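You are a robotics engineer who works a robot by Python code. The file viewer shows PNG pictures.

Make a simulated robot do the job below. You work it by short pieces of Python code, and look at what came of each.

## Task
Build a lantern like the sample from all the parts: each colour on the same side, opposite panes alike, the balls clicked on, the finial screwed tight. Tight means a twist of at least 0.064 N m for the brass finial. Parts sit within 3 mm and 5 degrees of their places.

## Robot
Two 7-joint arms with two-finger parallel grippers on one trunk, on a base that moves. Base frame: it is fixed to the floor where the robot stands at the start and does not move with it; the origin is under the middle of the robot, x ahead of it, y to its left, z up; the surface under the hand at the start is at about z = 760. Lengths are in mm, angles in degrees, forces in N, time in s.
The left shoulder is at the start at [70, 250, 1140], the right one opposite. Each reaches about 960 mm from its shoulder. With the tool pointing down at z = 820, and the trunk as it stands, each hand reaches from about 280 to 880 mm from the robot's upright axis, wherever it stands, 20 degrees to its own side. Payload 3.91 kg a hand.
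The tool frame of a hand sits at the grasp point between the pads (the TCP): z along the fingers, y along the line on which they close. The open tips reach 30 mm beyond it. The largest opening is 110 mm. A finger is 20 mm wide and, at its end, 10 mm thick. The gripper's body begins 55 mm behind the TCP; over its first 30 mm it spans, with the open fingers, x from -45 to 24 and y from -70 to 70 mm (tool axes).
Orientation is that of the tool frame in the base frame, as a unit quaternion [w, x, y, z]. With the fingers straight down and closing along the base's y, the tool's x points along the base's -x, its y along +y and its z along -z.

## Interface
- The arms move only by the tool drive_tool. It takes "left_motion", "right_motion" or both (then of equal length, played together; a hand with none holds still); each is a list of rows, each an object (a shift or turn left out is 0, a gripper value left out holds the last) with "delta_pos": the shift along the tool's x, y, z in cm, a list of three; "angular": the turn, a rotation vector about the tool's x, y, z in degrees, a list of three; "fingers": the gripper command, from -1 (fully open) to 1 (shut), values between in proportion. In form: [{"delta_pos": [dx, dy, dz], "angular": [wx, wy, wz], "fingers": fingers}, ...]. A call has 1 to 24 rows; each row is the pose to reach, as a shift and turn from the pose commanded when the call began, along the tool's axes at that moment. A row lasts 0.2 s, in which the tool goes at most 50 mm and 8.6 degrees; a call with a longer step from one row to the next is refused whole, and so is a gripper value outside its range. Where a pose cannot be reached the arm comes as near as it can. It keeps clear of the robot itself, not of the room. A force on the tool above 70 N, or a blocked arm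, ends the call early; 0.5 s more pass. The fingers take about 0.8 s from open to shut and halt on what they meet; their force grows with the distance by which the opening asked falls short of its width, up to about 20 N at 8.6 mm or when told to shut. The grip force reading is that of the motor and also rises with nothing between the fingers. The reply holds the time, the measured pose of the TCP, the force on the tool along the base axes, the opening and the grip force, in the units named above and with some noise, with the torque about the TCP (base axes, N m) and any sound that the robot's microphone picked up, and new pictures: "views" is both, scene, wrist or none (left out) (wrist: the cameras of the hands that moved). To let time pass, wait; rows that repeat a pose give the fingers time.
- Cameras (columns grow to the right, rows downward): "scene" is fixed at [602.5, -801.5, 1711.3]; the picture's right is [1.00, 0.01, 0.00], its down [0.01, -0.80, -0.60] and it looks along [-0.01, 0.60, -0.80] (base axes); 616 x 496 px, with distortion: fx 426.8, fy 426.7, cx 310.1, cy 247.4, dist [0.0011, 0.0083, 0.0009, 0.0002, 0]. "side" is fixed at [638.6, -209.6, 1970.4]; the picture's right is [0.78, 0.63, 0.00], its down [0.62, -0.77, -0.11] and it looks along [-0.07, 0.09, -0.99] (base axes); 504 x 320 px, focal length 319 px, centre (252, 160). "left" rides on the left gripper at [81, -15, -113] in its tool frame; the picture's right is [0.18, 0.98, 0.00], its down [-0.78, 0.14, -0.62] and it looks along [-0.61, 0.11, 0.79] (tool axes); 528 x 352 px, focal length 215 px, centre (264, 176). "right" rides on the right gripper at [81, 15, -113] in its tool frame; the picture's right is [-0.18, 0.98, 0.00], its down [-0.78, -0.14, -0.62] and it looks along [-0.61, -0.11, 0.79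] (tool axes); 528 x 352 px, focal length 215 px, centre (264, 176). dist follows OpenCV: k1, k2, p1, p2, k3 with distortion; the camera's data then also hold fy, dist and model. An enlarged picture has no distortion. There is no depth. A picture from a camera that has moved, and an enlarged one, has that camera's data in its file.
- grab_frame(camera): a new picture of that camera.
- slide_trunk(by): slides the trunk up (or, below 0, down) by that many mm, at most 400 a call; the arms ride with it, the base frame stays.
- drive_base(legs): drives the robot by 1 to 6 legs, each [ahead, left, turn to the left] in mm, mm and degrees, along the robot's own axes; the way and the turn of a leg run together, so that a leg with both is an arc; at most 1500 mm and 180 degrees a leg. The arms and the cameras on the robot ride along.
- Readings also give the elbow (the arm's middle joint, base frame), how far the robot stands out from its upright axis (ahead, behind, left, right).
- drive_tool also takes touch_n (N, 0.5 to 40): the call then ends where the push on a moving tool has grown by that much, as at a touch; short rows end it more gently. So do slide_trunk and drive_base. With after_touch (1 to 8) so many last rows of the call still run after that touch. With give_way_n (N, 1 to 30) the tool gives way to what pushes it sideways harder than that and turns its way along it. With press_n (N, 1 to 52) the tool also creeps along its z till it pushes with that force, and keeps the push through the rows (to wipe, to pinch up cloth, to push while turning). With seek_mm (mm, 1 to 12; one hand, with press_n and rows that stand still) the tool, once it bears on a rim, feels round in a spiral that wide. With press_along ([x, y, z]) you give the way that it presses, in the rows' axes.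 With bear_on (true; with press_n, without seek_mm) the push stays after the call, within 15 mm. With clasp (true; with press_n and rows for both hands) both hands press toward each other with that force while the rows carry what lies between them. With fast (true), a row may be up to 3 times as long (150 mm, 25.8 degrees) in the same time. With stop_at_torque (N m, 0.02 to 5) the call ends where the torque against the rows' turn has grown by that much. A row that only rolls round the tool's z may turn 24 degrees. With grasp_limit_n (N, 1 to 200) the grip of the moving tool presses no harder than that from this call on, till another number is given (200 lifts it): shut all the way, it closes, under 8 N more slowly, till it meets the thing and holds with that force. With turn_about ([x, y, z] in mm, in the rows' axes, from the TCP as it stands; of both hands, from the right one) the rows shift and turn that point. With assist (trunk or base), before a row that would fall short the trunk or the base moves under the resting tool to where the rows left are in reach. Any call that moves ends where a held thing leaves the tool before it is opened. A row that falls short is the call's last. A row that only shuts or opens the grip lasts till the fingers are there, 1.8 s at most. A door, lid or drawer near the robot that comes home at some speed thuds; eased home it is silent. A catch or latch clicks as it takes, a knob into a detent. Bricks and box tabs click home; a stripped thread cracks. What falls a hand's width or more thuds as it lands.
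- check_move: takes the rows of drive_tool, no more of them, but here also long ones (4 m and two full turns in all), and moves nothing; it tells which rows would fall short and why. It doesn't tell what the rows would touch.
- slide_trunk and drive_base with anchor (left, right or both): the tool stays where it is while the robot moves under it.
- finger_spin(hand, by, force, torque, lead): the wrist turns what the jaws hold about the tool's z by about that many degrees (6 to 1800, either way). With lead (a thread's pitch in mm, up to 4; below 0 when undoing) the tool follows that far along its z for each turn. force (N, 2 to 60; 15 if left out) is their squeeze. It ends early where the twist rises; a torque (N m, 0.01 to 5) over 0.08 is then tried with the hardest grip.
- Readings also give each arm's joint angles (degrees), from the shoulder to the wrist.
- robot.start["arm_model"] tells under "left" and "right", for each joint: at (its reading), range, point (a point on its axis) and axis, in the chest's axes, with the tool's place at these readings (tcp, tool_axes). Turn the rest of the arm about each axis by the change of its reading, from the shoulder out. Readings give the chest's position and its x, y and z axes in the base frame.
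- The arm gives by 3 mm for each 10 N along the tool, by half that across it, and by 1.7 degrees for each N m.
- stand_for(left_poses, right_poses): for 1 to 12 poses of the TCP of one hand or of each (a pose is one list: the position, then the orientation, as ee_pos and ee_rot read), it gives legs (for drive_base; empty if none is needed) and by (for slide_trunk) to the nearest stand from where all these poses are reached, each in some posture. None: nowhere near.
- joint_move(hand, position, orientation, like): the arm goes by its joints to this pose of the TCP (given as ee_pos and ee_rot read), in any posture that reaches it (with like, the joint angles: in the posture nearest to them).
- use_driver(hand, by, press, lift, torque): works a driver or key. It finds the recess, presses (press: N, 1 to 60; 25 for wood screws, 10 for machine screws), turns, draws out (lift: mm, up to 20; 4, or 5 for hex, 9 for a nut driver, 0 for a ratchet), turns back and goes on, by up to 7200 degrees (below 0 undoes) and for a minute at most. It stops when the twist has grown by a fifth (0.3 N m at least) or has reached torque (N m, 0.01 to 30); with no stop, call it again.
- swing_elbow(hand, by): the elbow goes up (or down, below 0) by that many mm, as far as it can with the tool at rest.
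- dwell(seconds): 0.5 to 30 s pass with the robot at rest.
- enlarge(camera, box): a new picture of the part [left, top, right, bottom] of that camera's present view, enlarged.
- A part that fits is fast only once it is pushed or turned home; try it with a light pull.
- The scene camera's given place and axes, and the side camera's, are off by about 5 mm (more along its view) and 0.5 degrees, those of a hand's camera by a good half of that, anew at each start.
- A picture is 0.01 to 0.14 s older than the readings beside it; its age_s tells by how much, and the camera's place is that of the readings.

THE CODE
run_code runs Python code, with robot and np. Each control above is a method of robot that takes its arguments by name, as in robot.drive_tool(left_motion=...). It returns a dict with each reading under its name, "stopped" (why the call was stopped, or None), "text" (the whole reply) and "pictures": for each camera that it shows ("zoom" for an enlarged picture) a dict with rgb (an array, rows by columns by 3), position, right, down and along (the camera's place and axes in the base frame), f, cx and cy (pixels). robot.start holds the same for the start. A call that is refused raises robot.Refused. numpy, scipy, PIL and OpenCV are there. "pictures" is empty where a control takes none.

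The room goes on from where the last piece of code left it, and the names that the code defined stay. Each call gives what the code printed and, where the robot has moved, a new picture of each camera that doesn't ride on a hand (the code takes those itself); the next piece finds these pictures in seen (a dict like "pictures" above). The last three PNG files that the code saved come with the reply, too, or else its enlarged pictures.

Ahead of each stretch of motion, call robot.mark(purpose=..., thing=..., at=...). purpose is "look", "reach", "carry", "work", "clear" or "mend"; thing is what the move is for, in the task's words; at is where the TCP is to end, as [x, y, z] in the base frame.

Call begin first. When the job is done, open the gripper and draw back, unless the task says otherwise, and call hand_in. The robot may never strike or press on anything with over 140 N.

Request:
begin()

```text
The code runs in /workdir/runs/start0.
t: 0.0
left_ee_pos: [680.9, 183.9, 1131.8]
left_ee_rot: [-0.001, -0.001, 1.0, 0.0]
left_force: [0.3, 0.2, 0.0]
left_wrist_torque: [0.0, 0.03, 0.01]
left_grip_width: 110.0
left_gripper_force: 0.0
left_joint angles: [92.8, 27.2, -65.6, 75.0, 85.4, -115.3, 47.4]
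left_elbow: [433.5, 418.2, 1168.4]
right_ee_pos: [455.6, -207.3, 1097.2]
right_ee_rot: [-0.001, 0.0, 1.0, 0.0]
right_force: [0.3, 0.5, -0.4]
right_wrist_torque: [0.01, -0.02, -0.03]
right_grip_width: 109.9
right_gripper_force: 0.1
right_joint angles: [85.5, 46.4, -58.9, 121.7, -77.5, 115.2, -102.8]
right_elbow: [359.4, -529.2, 1128.8]
trunk travel left (down, up): [-575.0, 365.0]
robot x, y, heading: [-6.3, -0.6, -0.1]
stands out: [738.0, 290.0, 502.0, 610.0]
chest position: [4.9, -1.0, 1140.0]
chest axes: [[1.0, 0.0, -0.0043], [0.0, 1.0, 0.0003], [0.0043, -0.0003, 1.0]]
at 0 s; pictures: scene, side
```

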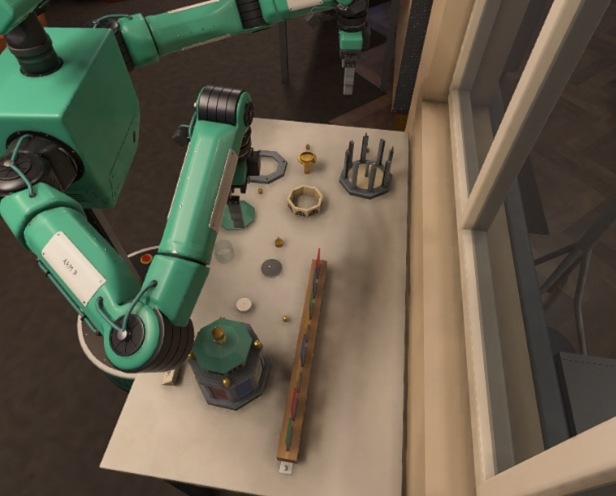

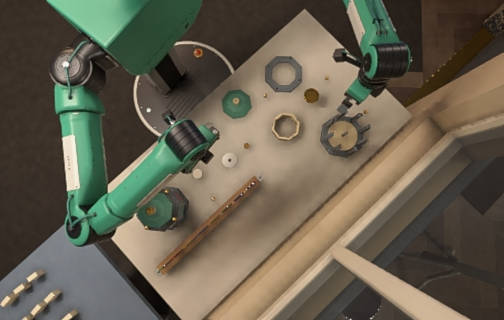

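```python
import numpy as np, cv2
from PIL import Image
print(robot.start.keys())
print({k:(v if k not in('pictures','arm_model','text') else None) for k,v in robot.start.items()})
for k,p in robot.start['pictures'].items():
    print(k,{a:b for a,b in p.items() if a!='rgb'})
def save(p,name,scale=1):
    im=Image.fromarray(p['rgb'])
    if scale!=1: im=im.resize((int(im.width*scale),int(im.height*scale)),Image.LANCZOS)
    im.save(name)
r=robot.enlarge(camera='scene',box=[170,300,290,420]); save(r['pictures']['zoom'],'a.png'); print(r['text'])
print({a:b for a,b in r['pictures']['zoom'].items() if a!='rgb'}, r['pictures']['zoom']['rgb'].shape)
r=robot.enlarge(camera='scene',box=[230,110,410,260]); save(r['pictures']['zoom'],'b.png')
r=robot.enlarge(camera='scene',box=[200,230,350,480]); save(r['pictures']['zoom'],'c.png')
```

```text
dict_keys(['stopped', 'text', 't', 'left_ee_pos', 'left_ee_rot', 'left_force', 'left_wrist_torque', 'left_grip_width', 'left_gripper_force', 'left_joint angles', 'left_elbow', 'right_ee_pos', 'right_ee_rot', 'right_force', 'right_wrist_torque', 'right_grip_width', 'right_gripper_force', 'right_joint angles', 'right_elbow', 'trunk travel left (down, up)', 'robot x, y, heading', 'stands out', 'chest position', 'chest axes', 'pictures', 'arm_model'])
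{'stopped': None, 'text': None, 't': 0.0, 'left_ee_pos': [680.9, 183.9, 1131.8], 'left_ee_rot': [-0.001, -0.001, 1.0, 0.0], 'left_force': [0.3, 0.2, 0.0], 'left_wrist_torque': [0.0, 0.03, 0.01], 'left_grip_width': 110.0, 'left_gripper_force': 0.0, 'left_joint angles': [92.8, 27.2, -65.6, 75.0, 85.4, -115.3, 47.4], 'left_elbow': [433.5, 418.2, 1168.4], 'right_ee_pos': [455.6, -207.3, 1097.2], 'right_ee_rot': [-0.001, 0.0, 1.0, 0.0], 'right_force': [0.3, 0.5, -0.4], 'right_wrist_torque': [0.01, -0.02, -0.03], 'right_grip_width': 109.9, 'right_gripper_force': 0.1, 'right_joint angles': [85.5, 46.4, -58.9, 121.7, -77.5, 115.2, -102.8], 'right_elbow': [359.4, -529.2, 1128.8], 'trunk travel left (down, up)': [-575.0, 365.0], 'robot x, y, heading': [-6.3, -0.6, -0.1], 'stands out': [738.0, 290.0, 502.0, 610.0], 'chest position': [4.9, -1.0, 1140.0], 'chest axes': [[1.0, 0.0, -0.0043], [0.0, 1.0, 0.0003], [0.0043, -0.0003, 1.0]], 'pictures': None, 'arm_model': None}
scene {'position': array([ 602.5, -801.5, 1711.3]), 'right': array([0.9999, 0.0119, 0.    ]), 'down': array([ 0.0095, -0.7976, -0.6031]), 'along': array([-0.0072,  0.6031, -0.7976]), 'f': 426.8, 'cx': 310.1, 'cy': 247.4, 'fy': 426.7, 'dist': array([0.0011, 0.0083, 0.0009, 0.0002, 0.    ]), 'model': 'radial', 'age_s': 0.105}
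right {'position': array([ 376.5, -193.7, 1210.6]), 'right': array([ 0.1789,  0.9839, -0.0013]), 'down': array([ 0.7757, -0.1403,  0.6153]), 'along': array([ 0.6052, -0.1111, -0.7883]), 'f': 214.7, 'cx': 264.0, 'cy': 176.0, 'age_s': 0.109}
left {'position': array([ 600.6,  167.5, 1242.8]), 'right': array([-0.1791,  0.9838,  0.0024]), 'down': array([0.7769, 0.1399, 0.6139]), 'along': array([ 0.6036,  0.1118, -0.7894]), 'f': 214.7, 'cx': 264.0, 'cy': 176.0, 'age_s': 0.116}
side {'position': array([ 638.6, -209.6, 1970.4]), 'right': array([0.7785, 0.6277, 0.    ]), 'down': array([ 0.6239, -0.7738, -0.1098]), 'along': array([-0.0689,  0.0854, -0.994 ]), 'f': 319.0, 'cx': 252.0, 'cy': 160.0, 'age_s': 0.123}
4.18 times; it has an f, cx and cy of its own
{'position': array([ 602.5, -801.5, 1711.3]), 'right': array([0.9999, 0.0119, 0.    ]), 'down': array([ 0.0095, -0.7976, -0.6031]), 'along': array([-0.0072,  0.6031, -0.7976]), 'f': 1782.5, 'cx': 642.4, 'cy': -219.7, 'age_s': 0.105} (500, 616, 3)
at 0 s; pictures: a.png, b.png, c.png
```

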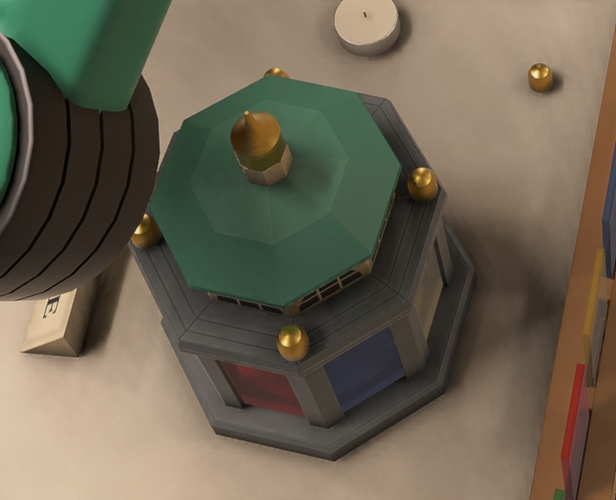

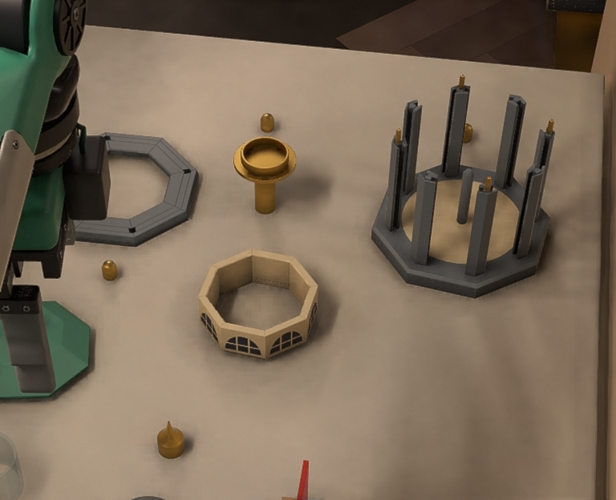

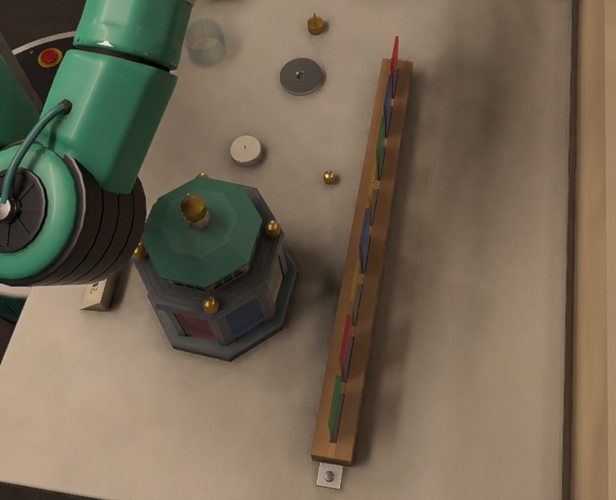

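```python
r=robot.enlarge(camera='side',box=[210,45,380,175]); save(r['pictures']['zoom'],'a.png'); 
r=robot.enlarge(camera='side',box=[120,135,280,285]); save(r['pictures']['zoom'],'b.png')
L=robot.grab_frame(camera='left')['pictures']['left']; R=robot.grab_frame(camera='right')['pictures']['right']
Image.fromarray(np.vstack([L['rgb'],R['rgb']])).resize((1056,1408),Image.LANCZOS).save('c.png')
```

```text
at 0 s; pictures: a.png, b.png, c.png
```

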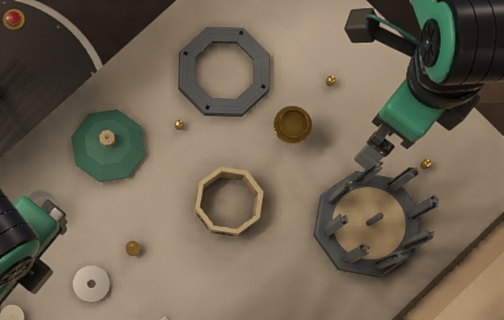

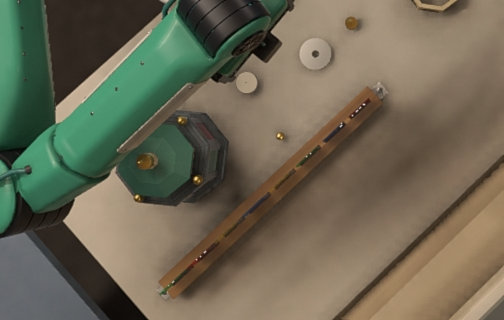

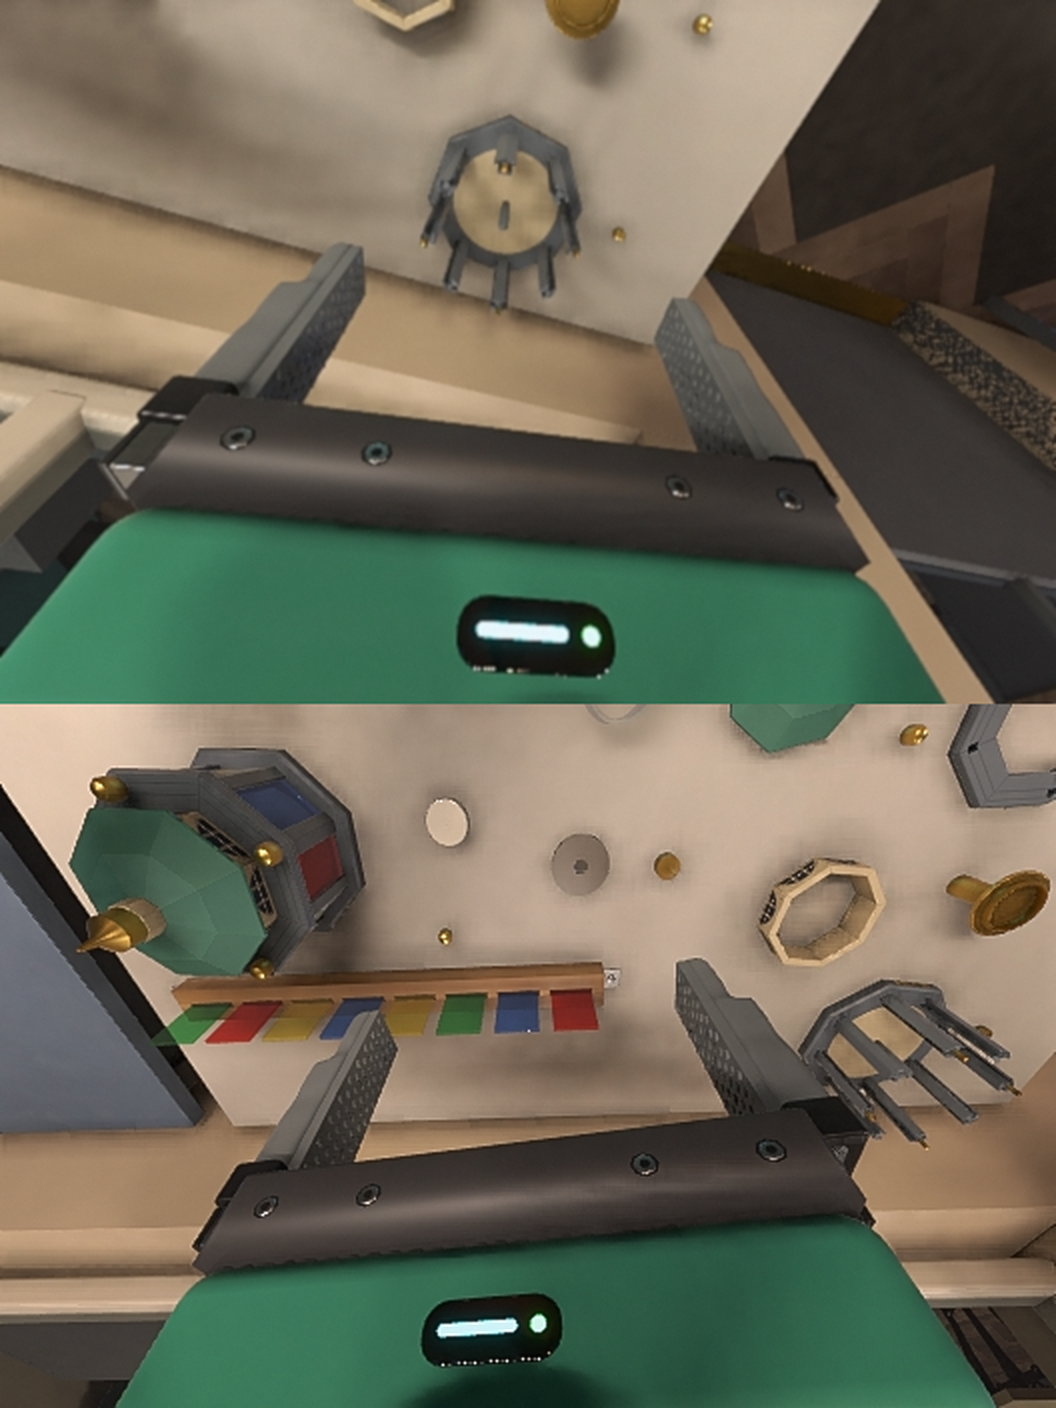

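```python
def zoom(cam,box,name=None,scale=1):
    r=robot.enlarge(camera=cam,box=[int(round(b)) for b in box]); p=r['pictures']['zoom']
    if name: save(p,name,scale)
    return p
z1=zoom('right',[20,10,200,150],'a.png',2)
z2=zoom('right',[380,120,528,235],'b.png',2)
z3=zoom('left',[200,50,320,160],'c.png',2)
```

```text
at 0 s; pictures: a.png, b.png, c.png
```

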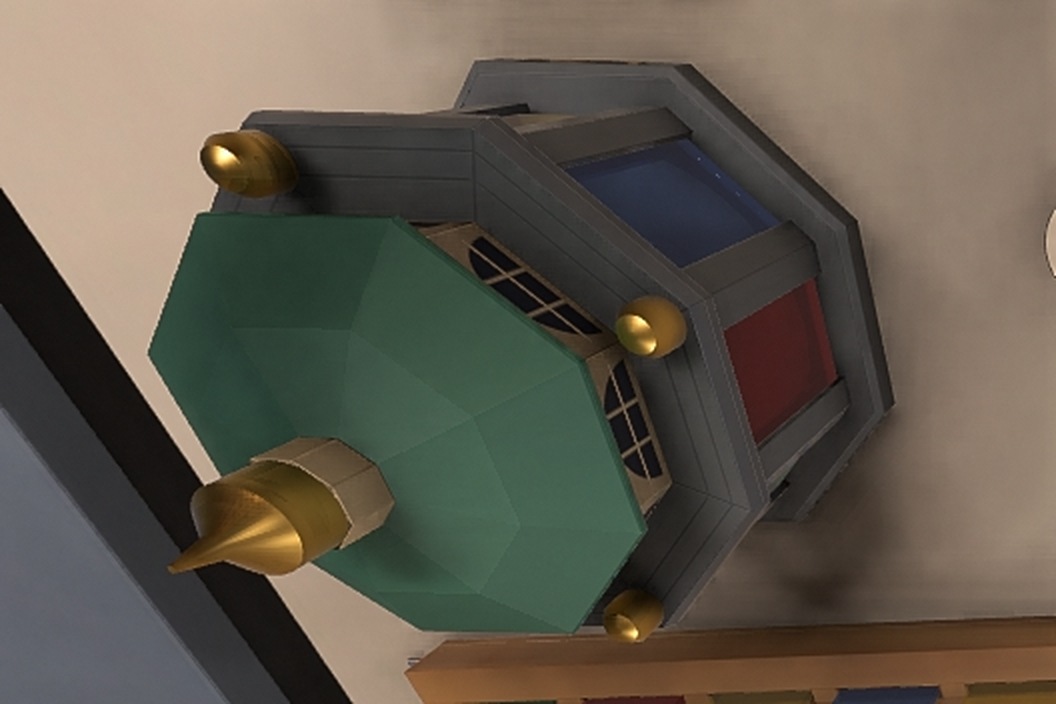

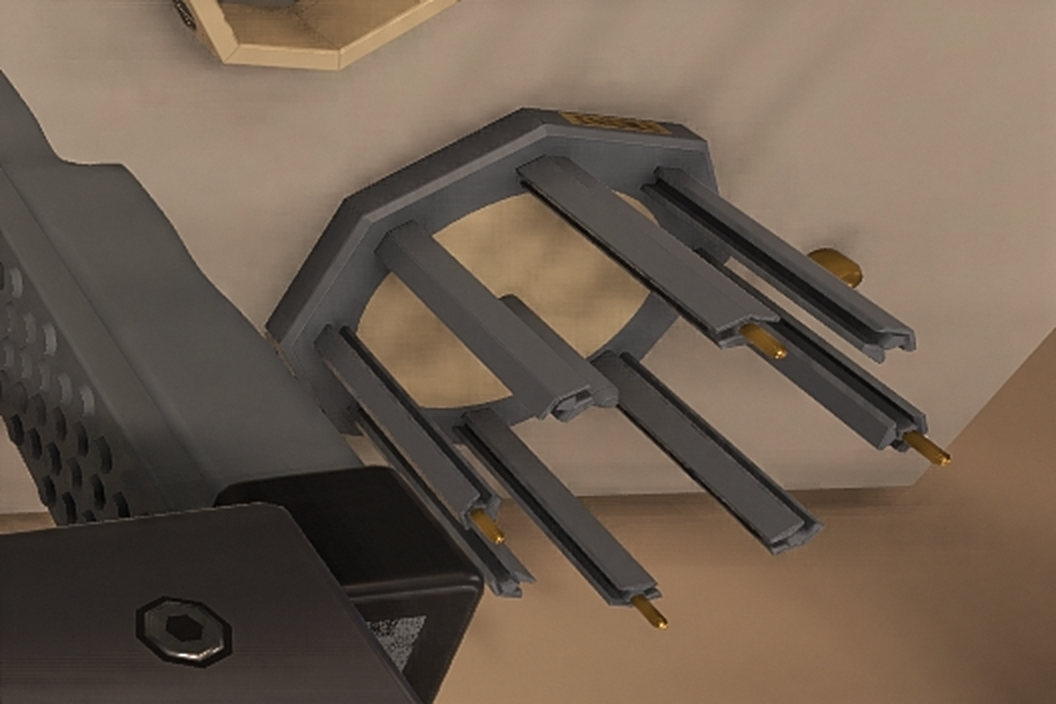

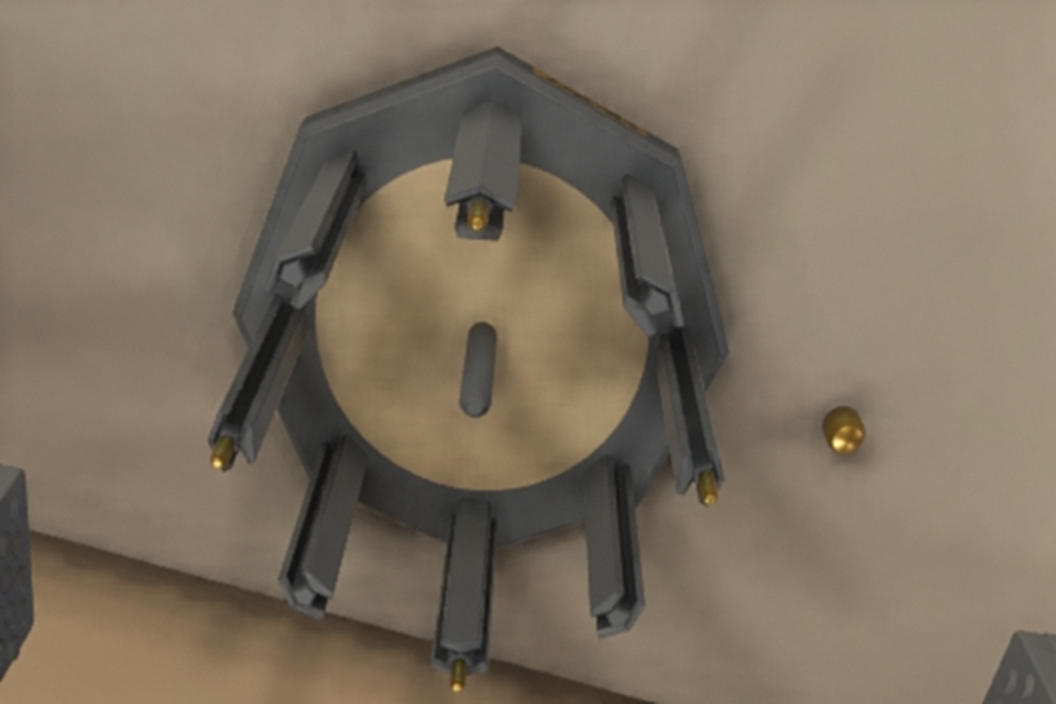

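```python
z4=zoom('scene',[325,125,415,205],'a.png',2)
z5=zoom('scene',[205,225,305,325],'b.png',2)
z6=zoom('scene',[240,135,335,225],'c.png',2)
```

```text
at 0 s; pictures: a.png, b.png, c.png
```

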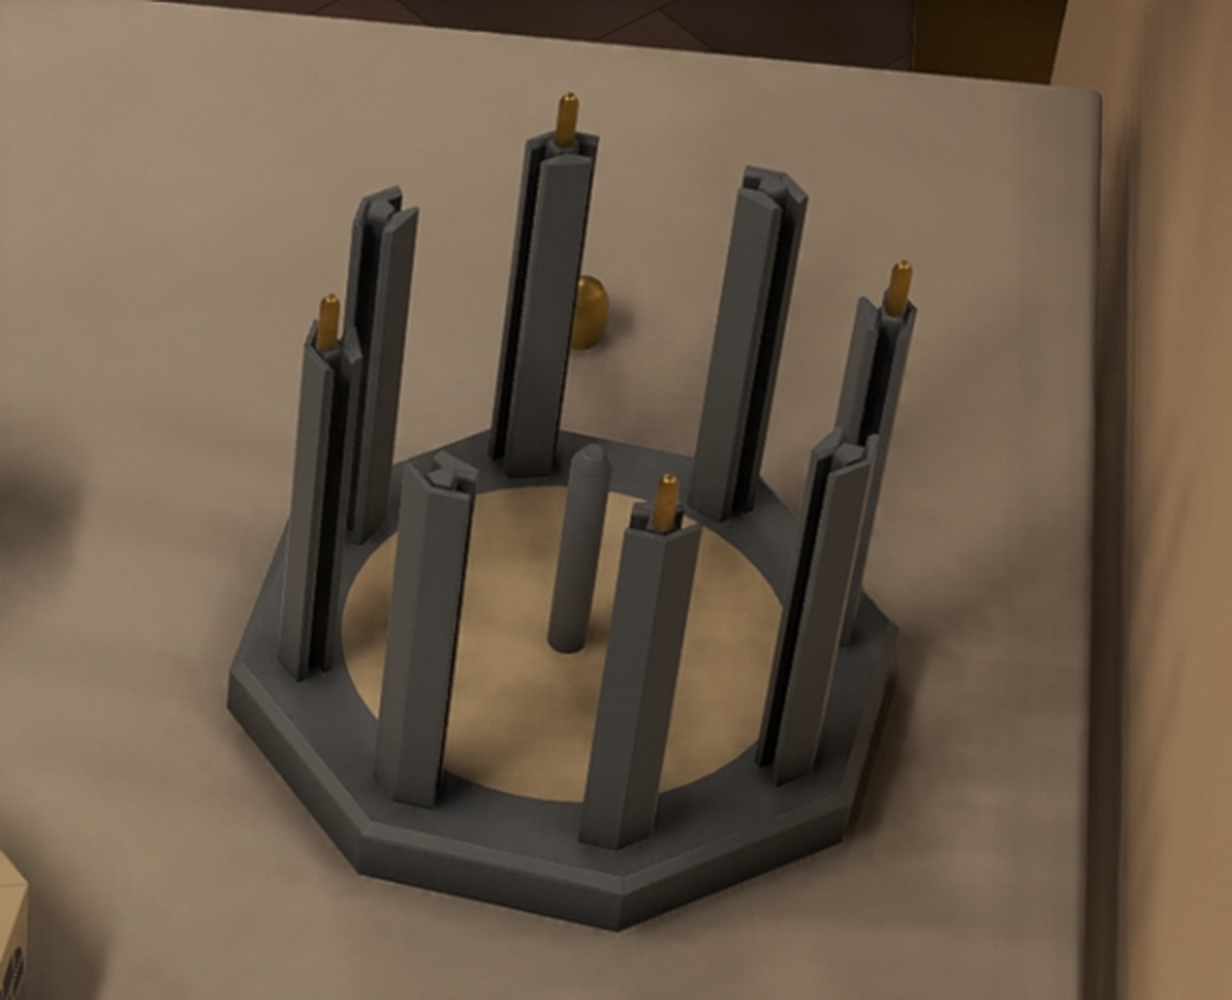

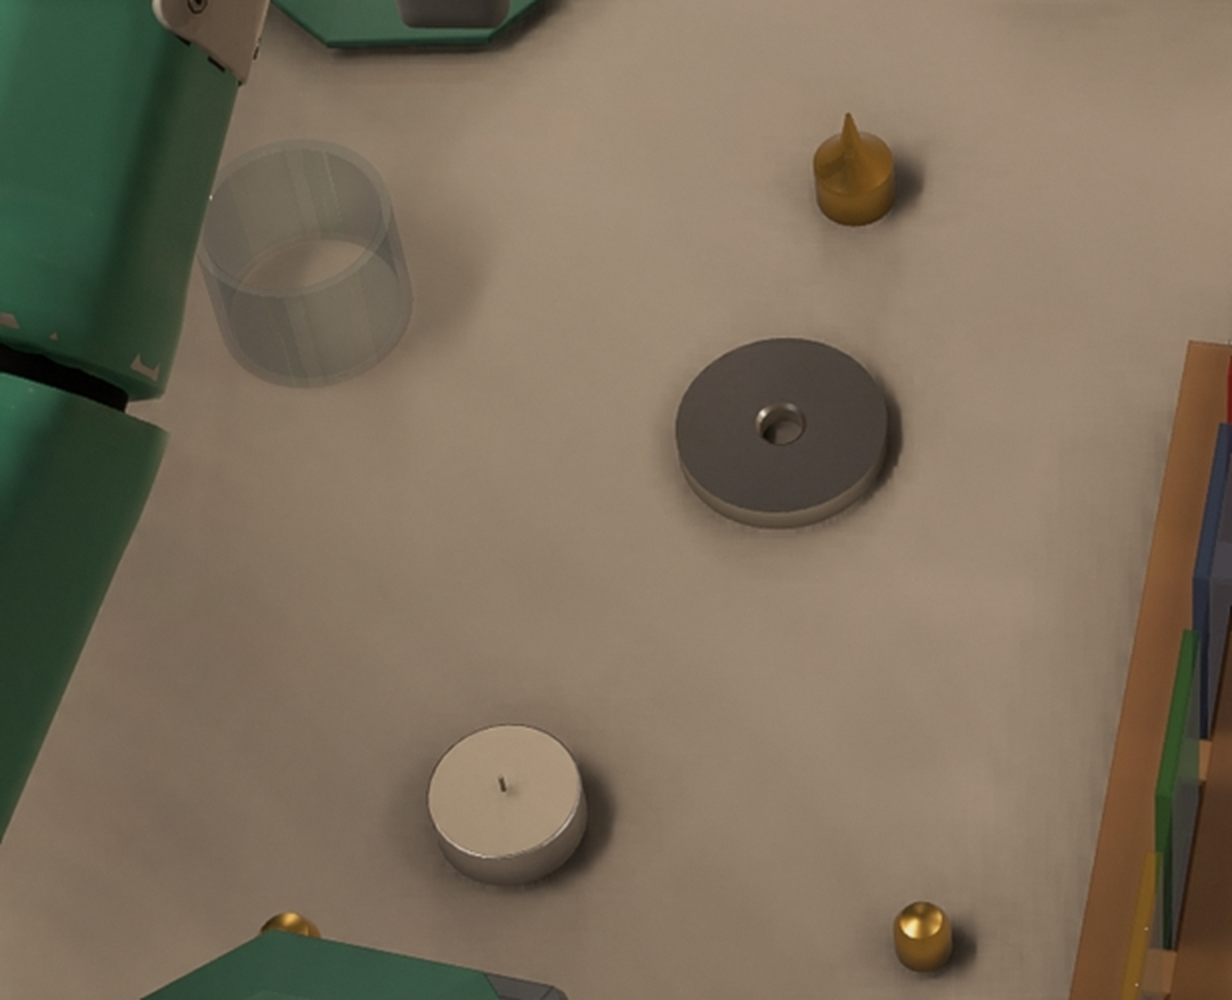

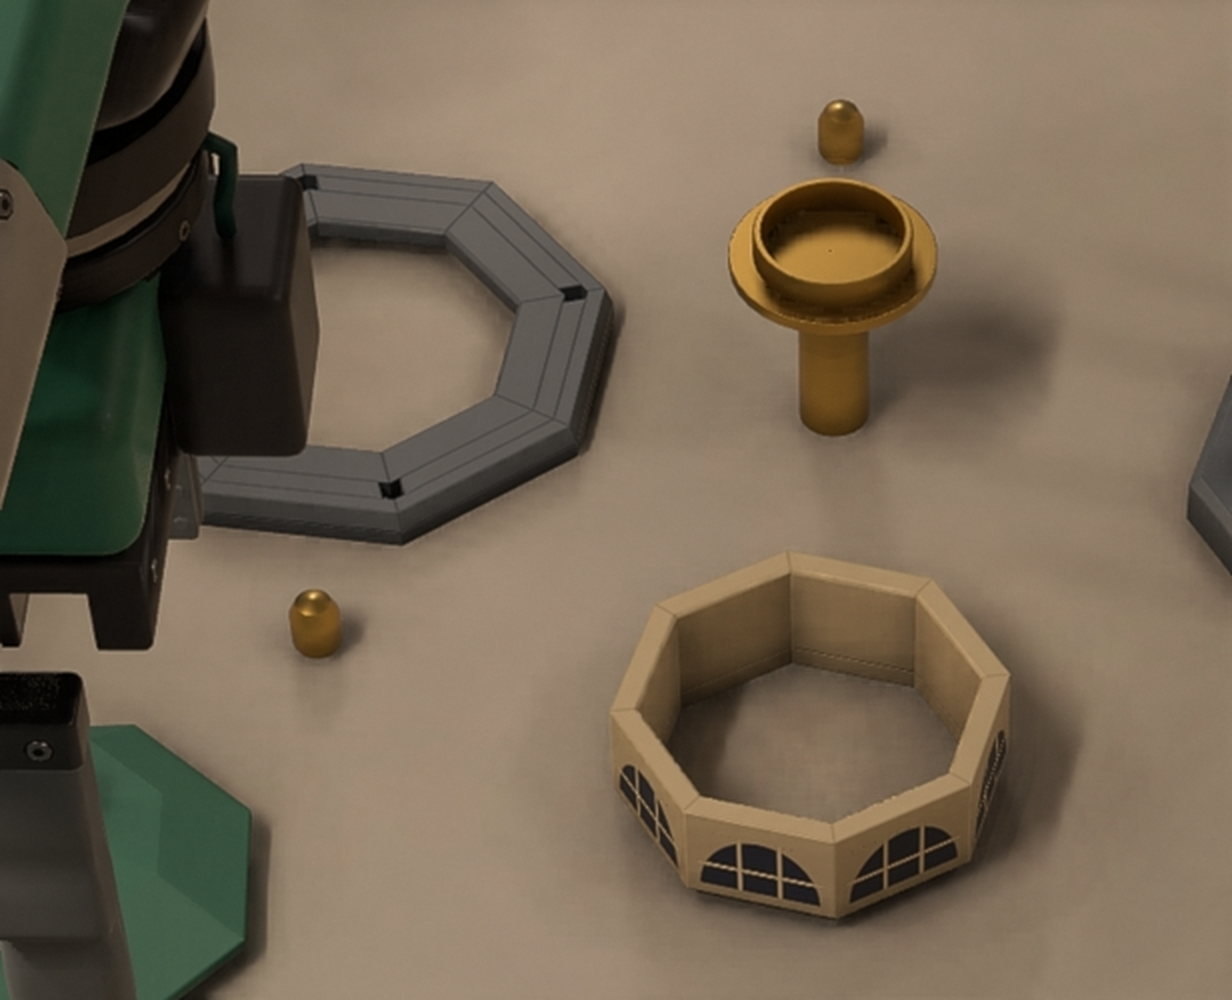

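```python
z7=zoom('right',[90,15,190,82],'a.png',2)
z8=zoom('scene',[190,360,275,420],'b.png',2)
z9=zoom('side',[130,180,205,240],'c.png',2)
```

```text
at 0 s; pictures: a.png, b.png, c.png
```

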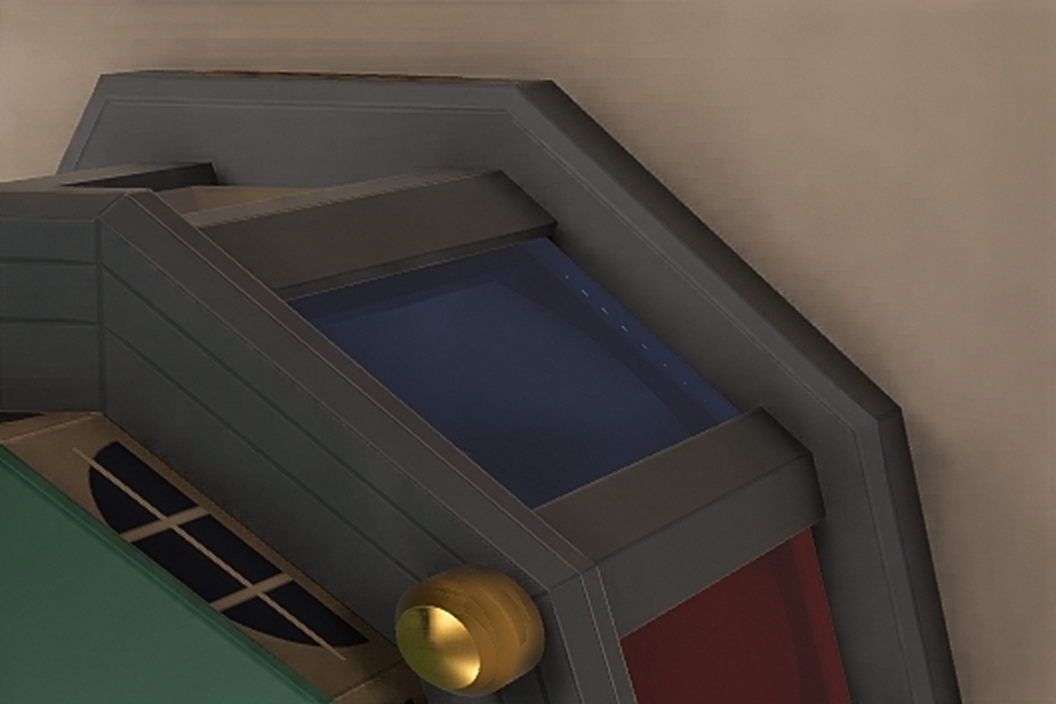

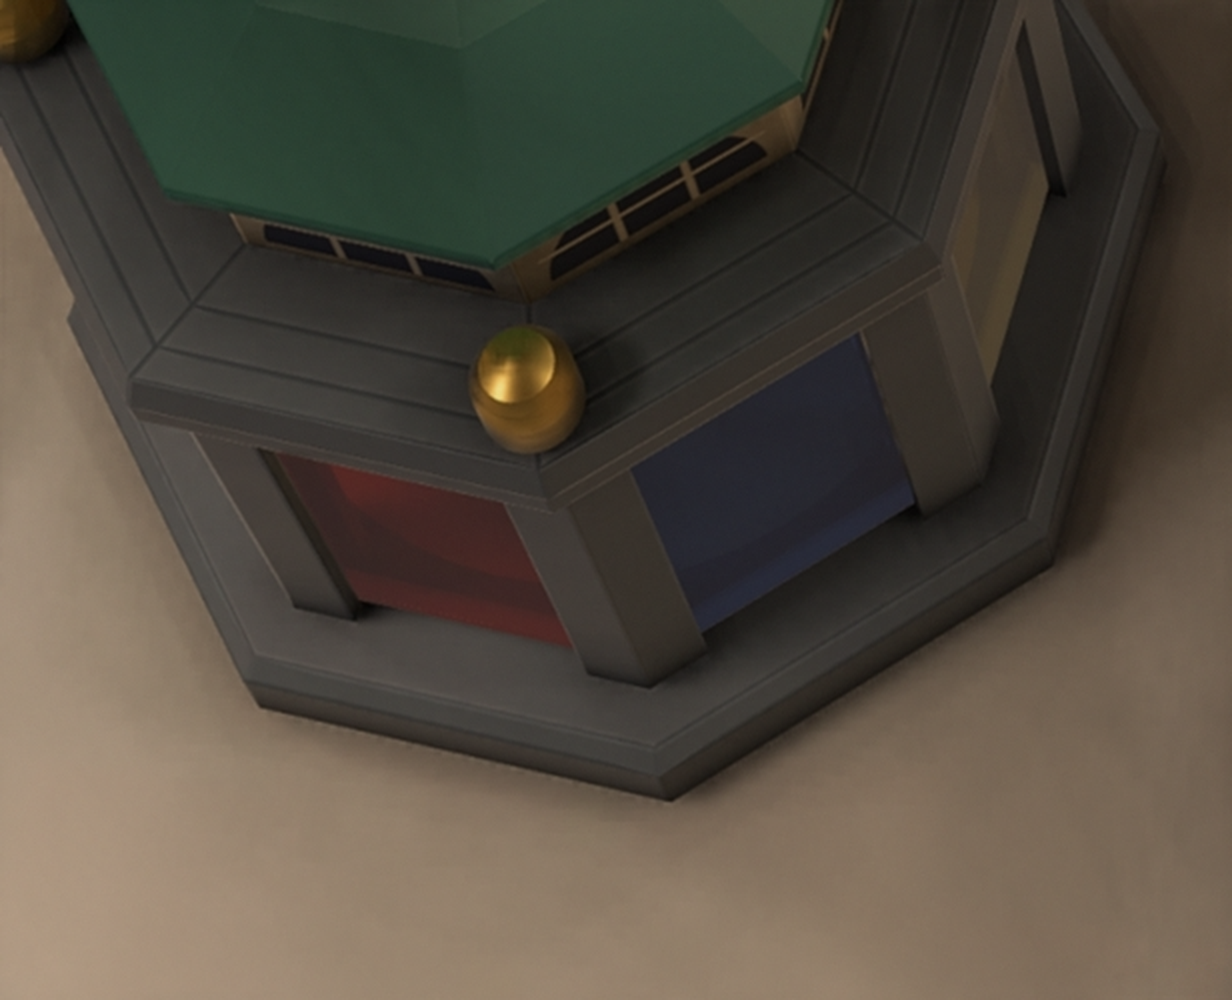

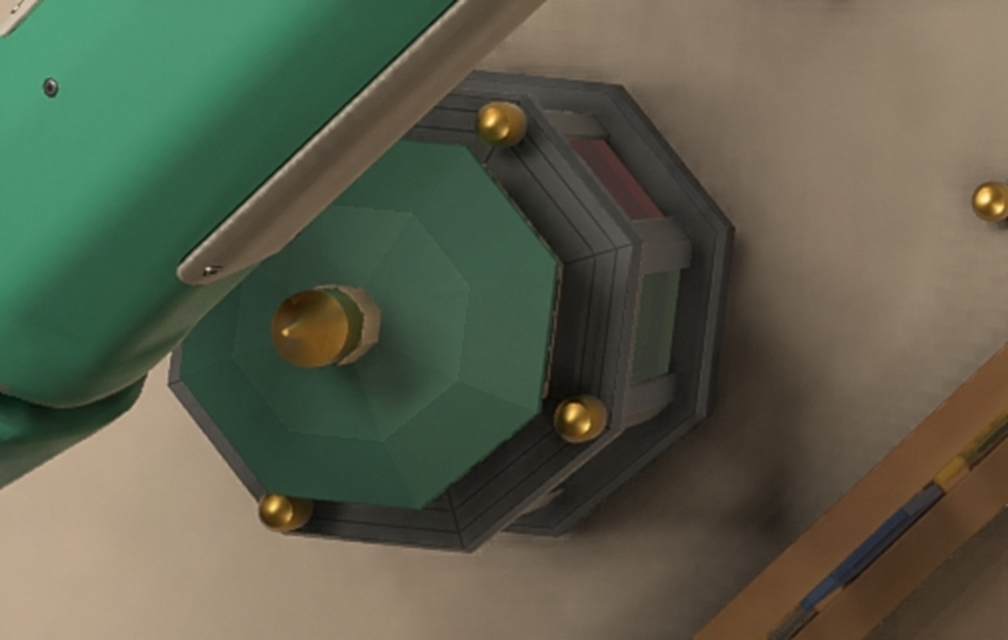

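```python
z10=zoom('right',[70,110,200,190],'a.png',2)
z11=zoom('right',[190,110,320,190],'b.png',2)
z12=zoom('side',[210,50,320,125],'c.png',2)
```

```text
at 0 s; pictures: a.png, b.png, c.png
```

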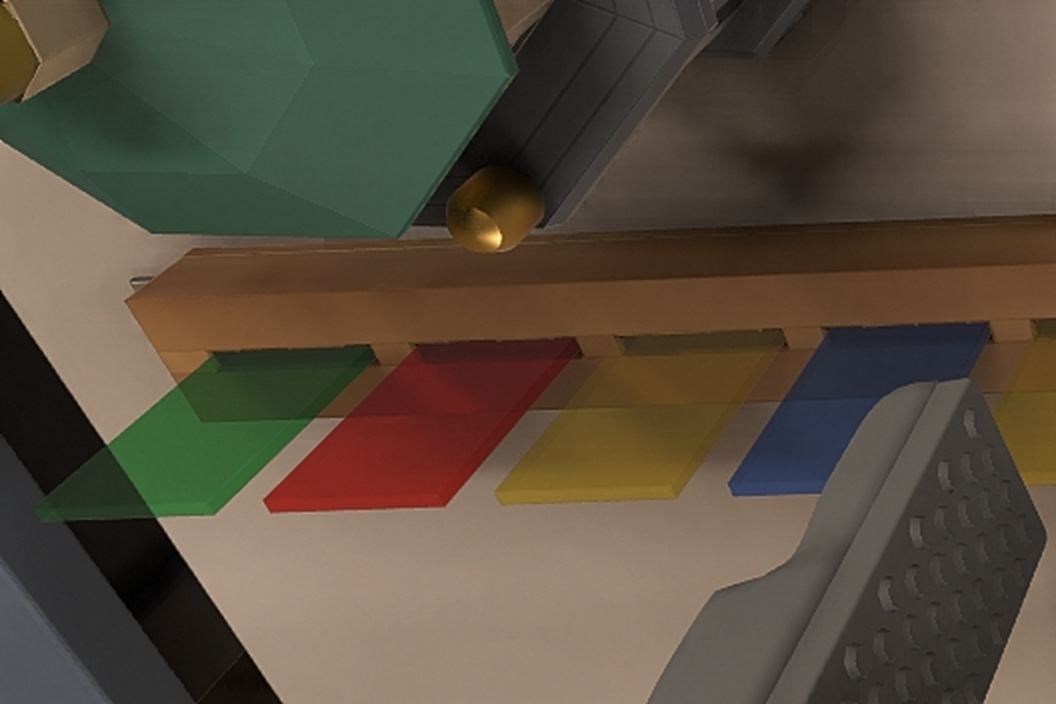

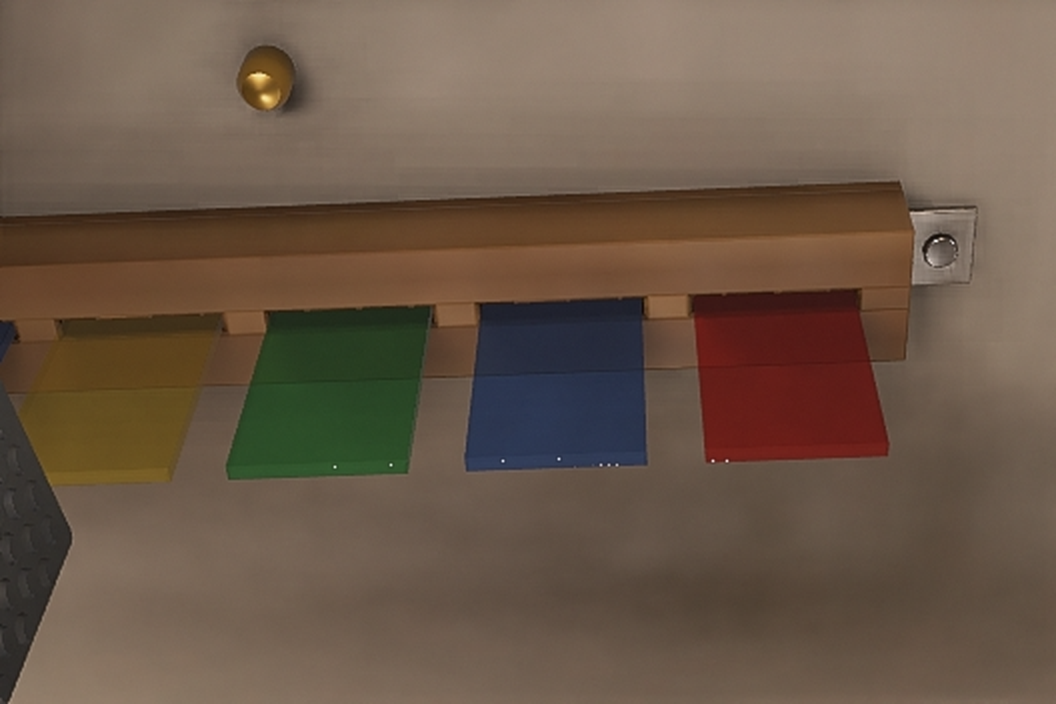

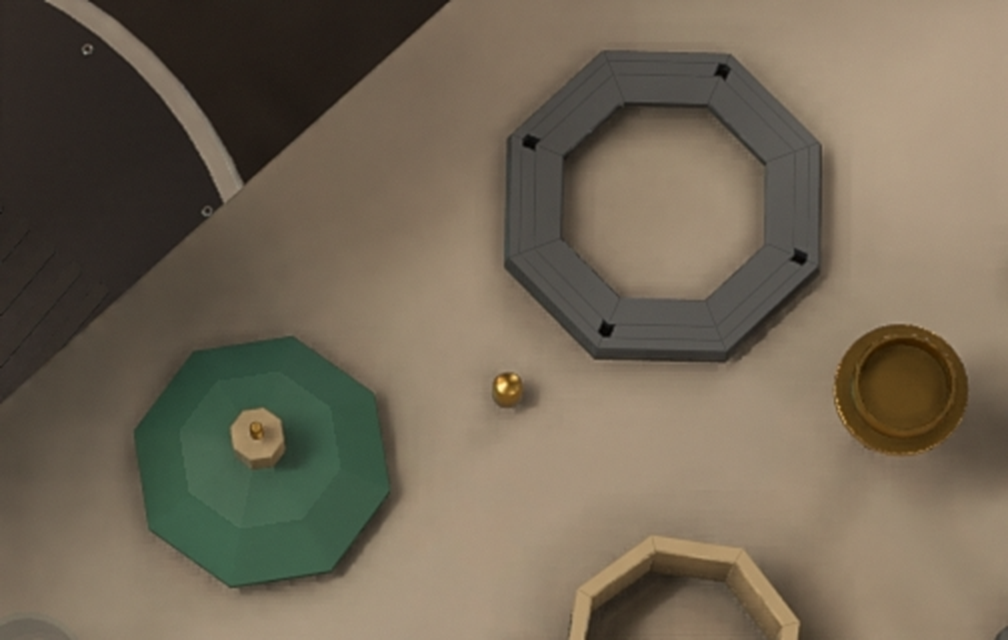

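```python
from scipy.spatial.transform import Rotation as Rot
from scipy.optimize import least_squares
np.set_printoptions(precision=2,suppress=True,linewidth=160)
def ray(p,u,v,s=2):
    d=p['along']+p['right']*(u/s-p['cx'])/p['f']+p['down']*(v/s-p['cy'])/p['f']
    return np.array(p['position'],float),d/np.linalg.norm(d)
def onz(p,u,v,z,s=2):
    o,d=ray(p,u,v,s); return o+d*(z-o[2])/d[2]
def proj(p,X,s=2):
    X=np.atleast_2d(X)-p['position']; w=X@p['along']
    return np.stack([(X@p['right']/w*p['f']+p['cx'])*s,(X@p['down']/w*p['f']+p['cy'])*s],-1)
def tri(obs,s=2):
    A=np.zeros((3,3));b=np.zeros(3);rs=[]
    for p,u,v in obs:
        o,d=ray(p,u,v,s);M=np.eye(3)-np.outer(d,d);A+=M;b+=M@o;rs.append((o,d))
    X=np.linalg.solve(A,b)
    return X,np.array([np.linalg.norm(np.cross(X-o,d)) for o,d in rs])
pins={'A':[(z4,330,297),(z3,478,222),(z2,781,354)],'B':[(z4,670,478),(z3,218,462),(z2,499,538)],'C':[(z4,902,264),(z3,458,686),(z2,662,623)],'D':[(z4,569,96),(z3,710,499),(z2,944,459)]}
for k,o in pins.items(): print(k,*tri(o))
print('centre pin foot',tri([(z4,567,636),(z3,482,336)]))
print('centre pin tip',tri([(z4,593,450),(z3,475,403),(z2,610,398)]))
z13=zoom('side',[305,100,385,165],'a.png',2)
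z14=zoom('side',[180,130,280,195],'b.png',2)
z15=zoom('right',[360,0,528,140],'c.png',2)
```

```text
A [695.77 167.02 897.94] [4.54 2.16 3.54]
B [769.17 107.93 896.43] [4.85 2.28 3.12]
C [828.92 181.37 895.81] [5.58 2.6  3.37]
D [755.75 240.54 896.73] [5.6  2.22 3.85]
centre pin foot (array([761.19, 173.75, 790.17]), array([3.31, 3.31]))
centre pin tip (array([761.52, 174.21, 845.26]), array([5.65, 2.67, 3.57]))
at 0 s; pictures: a.png, b.png, c.png
```

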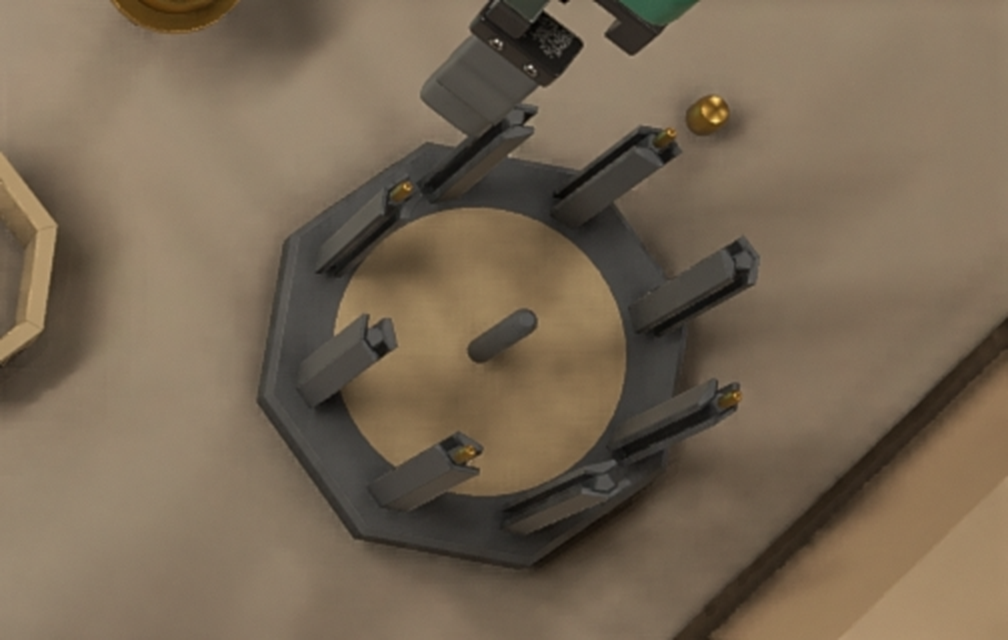

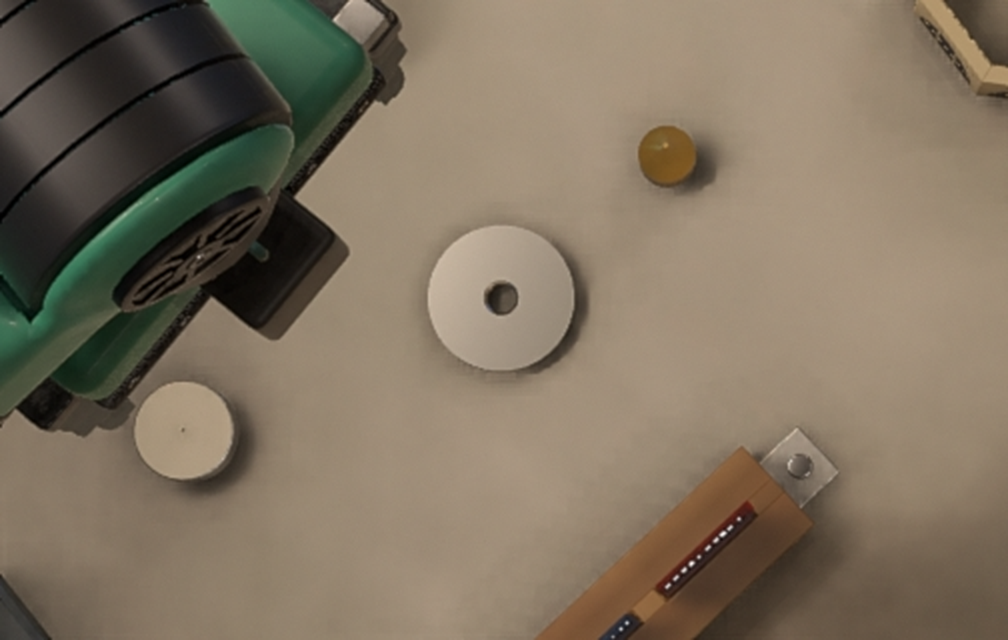

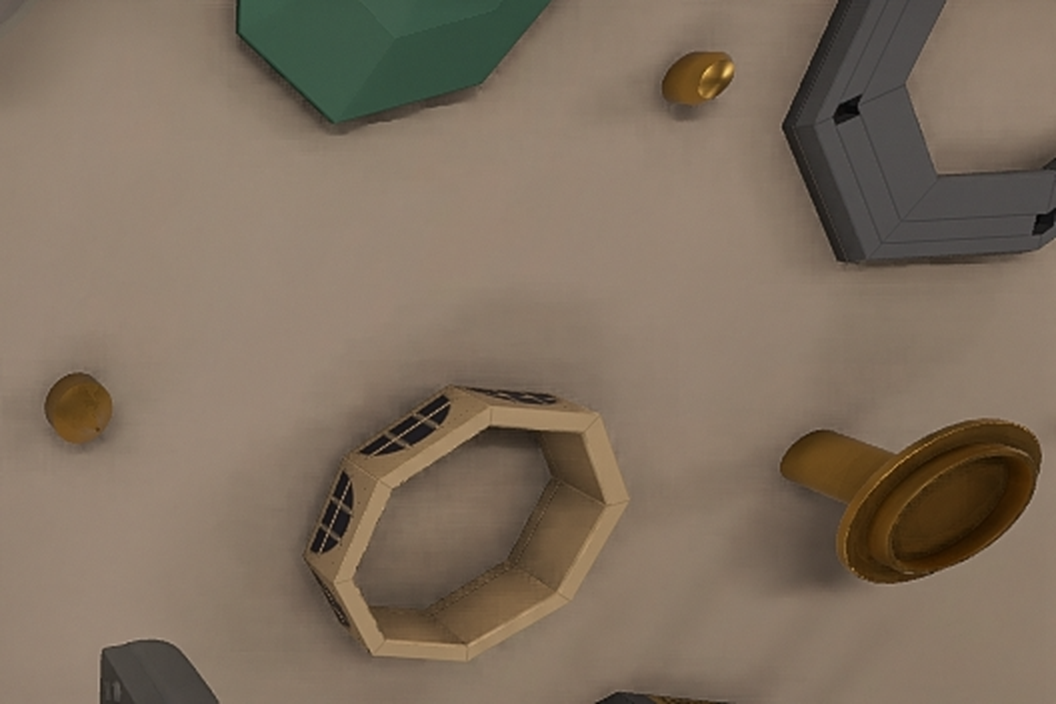

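```python
for z,c in [(z1,'right'),(z2,'right'),(z3,'left'),(z4,'scene'),(z5,'scene'),(z6,'scene'),(z7,'right'),(z8,'scene'),(z9,'side'),(z10,'right'),(z11,'right'),(z12,'side'),(z13,'side'),(z14,'side'),(z15,'right')]:
    z['cam']=c; z['pose']=c+'0'
for z in (z1,z2,z7,z10,z11,z15,R): print(z['position'],z['along'])
for u,v in [(789,552),(930,579),(1011,673),(975,782),(835,841),(686,812),(611,711),(659,604)]: print('s',u,v,onz(z6,u,v,795))
for u,v in [(490,405),(598,412),(629,502),(569,599),(467,660),(373,657),(333,583),(376,482)]: print('r',u,v,onz(z15,u,v,795))
for u,v in [(654,536),(742,548),(577,590),(799,625)]: print('d',u,v,onz(z12,u,v,795))
z16=zoom('side',[255,100,320,150],'a.png',2); z16['cam']='side';z16['pose']='side0'
z17=zoom('scene',[185,315,275,410],'b.png',2); z17['cam']='scene';z17['pose']='scene0'
z18=zoom('right',[200,0,350,100],'c.png',2); z18['cam']='right';z18['pose']='right0'
```

```text
[ 376.5 -193.7 1210.6] [ 0.61 -0.11 -0.79]
[ 376.5 -193.7 1210.6] [ 0.61 -0.11 -0.79]
[ 376.5 -193.7 1210.6] [ 0.61 -0.11 -0.79]
[ 376.5 -193.7 1210.6] [ 0.61 -0.11 -0.79]
[ 376.5 -193.7 1210.6] [ 0.61 -0.11 -0.79]
[ 376.5 -193.7 1210.6] [ 0.61 -0.11 -0.79]
[ 376.5 -193.7 1210.6] [ 0.61 -0.11 -0.79]
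s 789 552 [570.22 129.56 795.  ]
s 930 579 [608.72 119.68 795.  ]
s 1011 673 [630.47  84.71 795.  ]
s 975 782 [620.79  45.17 795.  ]
s 835 841 [584.45  24.01 795.  ]
s 686 812 [545.47  33.68 795.  ]
s 611 711 [524.32  69.53 795.  ]
s 659 604 [535.53 109.32 795.  ]
r 490 405 [527.67  58.63 795.  ]
r 598 412 [537.22  97.81 795.  ]
r 629 502 [574.18 119.47 795.  ]
r 569 599 [611.74 108.31 795.  ]
r 467 660 [632.88  74.1  795.  ]
r 373 657 [624.42  35.07 795.  ]
r 333 583 [587.7   13.44 795.  ]
r 376 482 [549.06  23.07 795.  ]
d 654 536 [534.58 103.   795.  ]
d 742 548 [568.17 123.13 795.  ]
d 577 590 [523.24  62.59 795.  ]
d 799 625 [609.06 111.6  795.  ]
at 0 s; pictures: a.png, b.png, c.png
```

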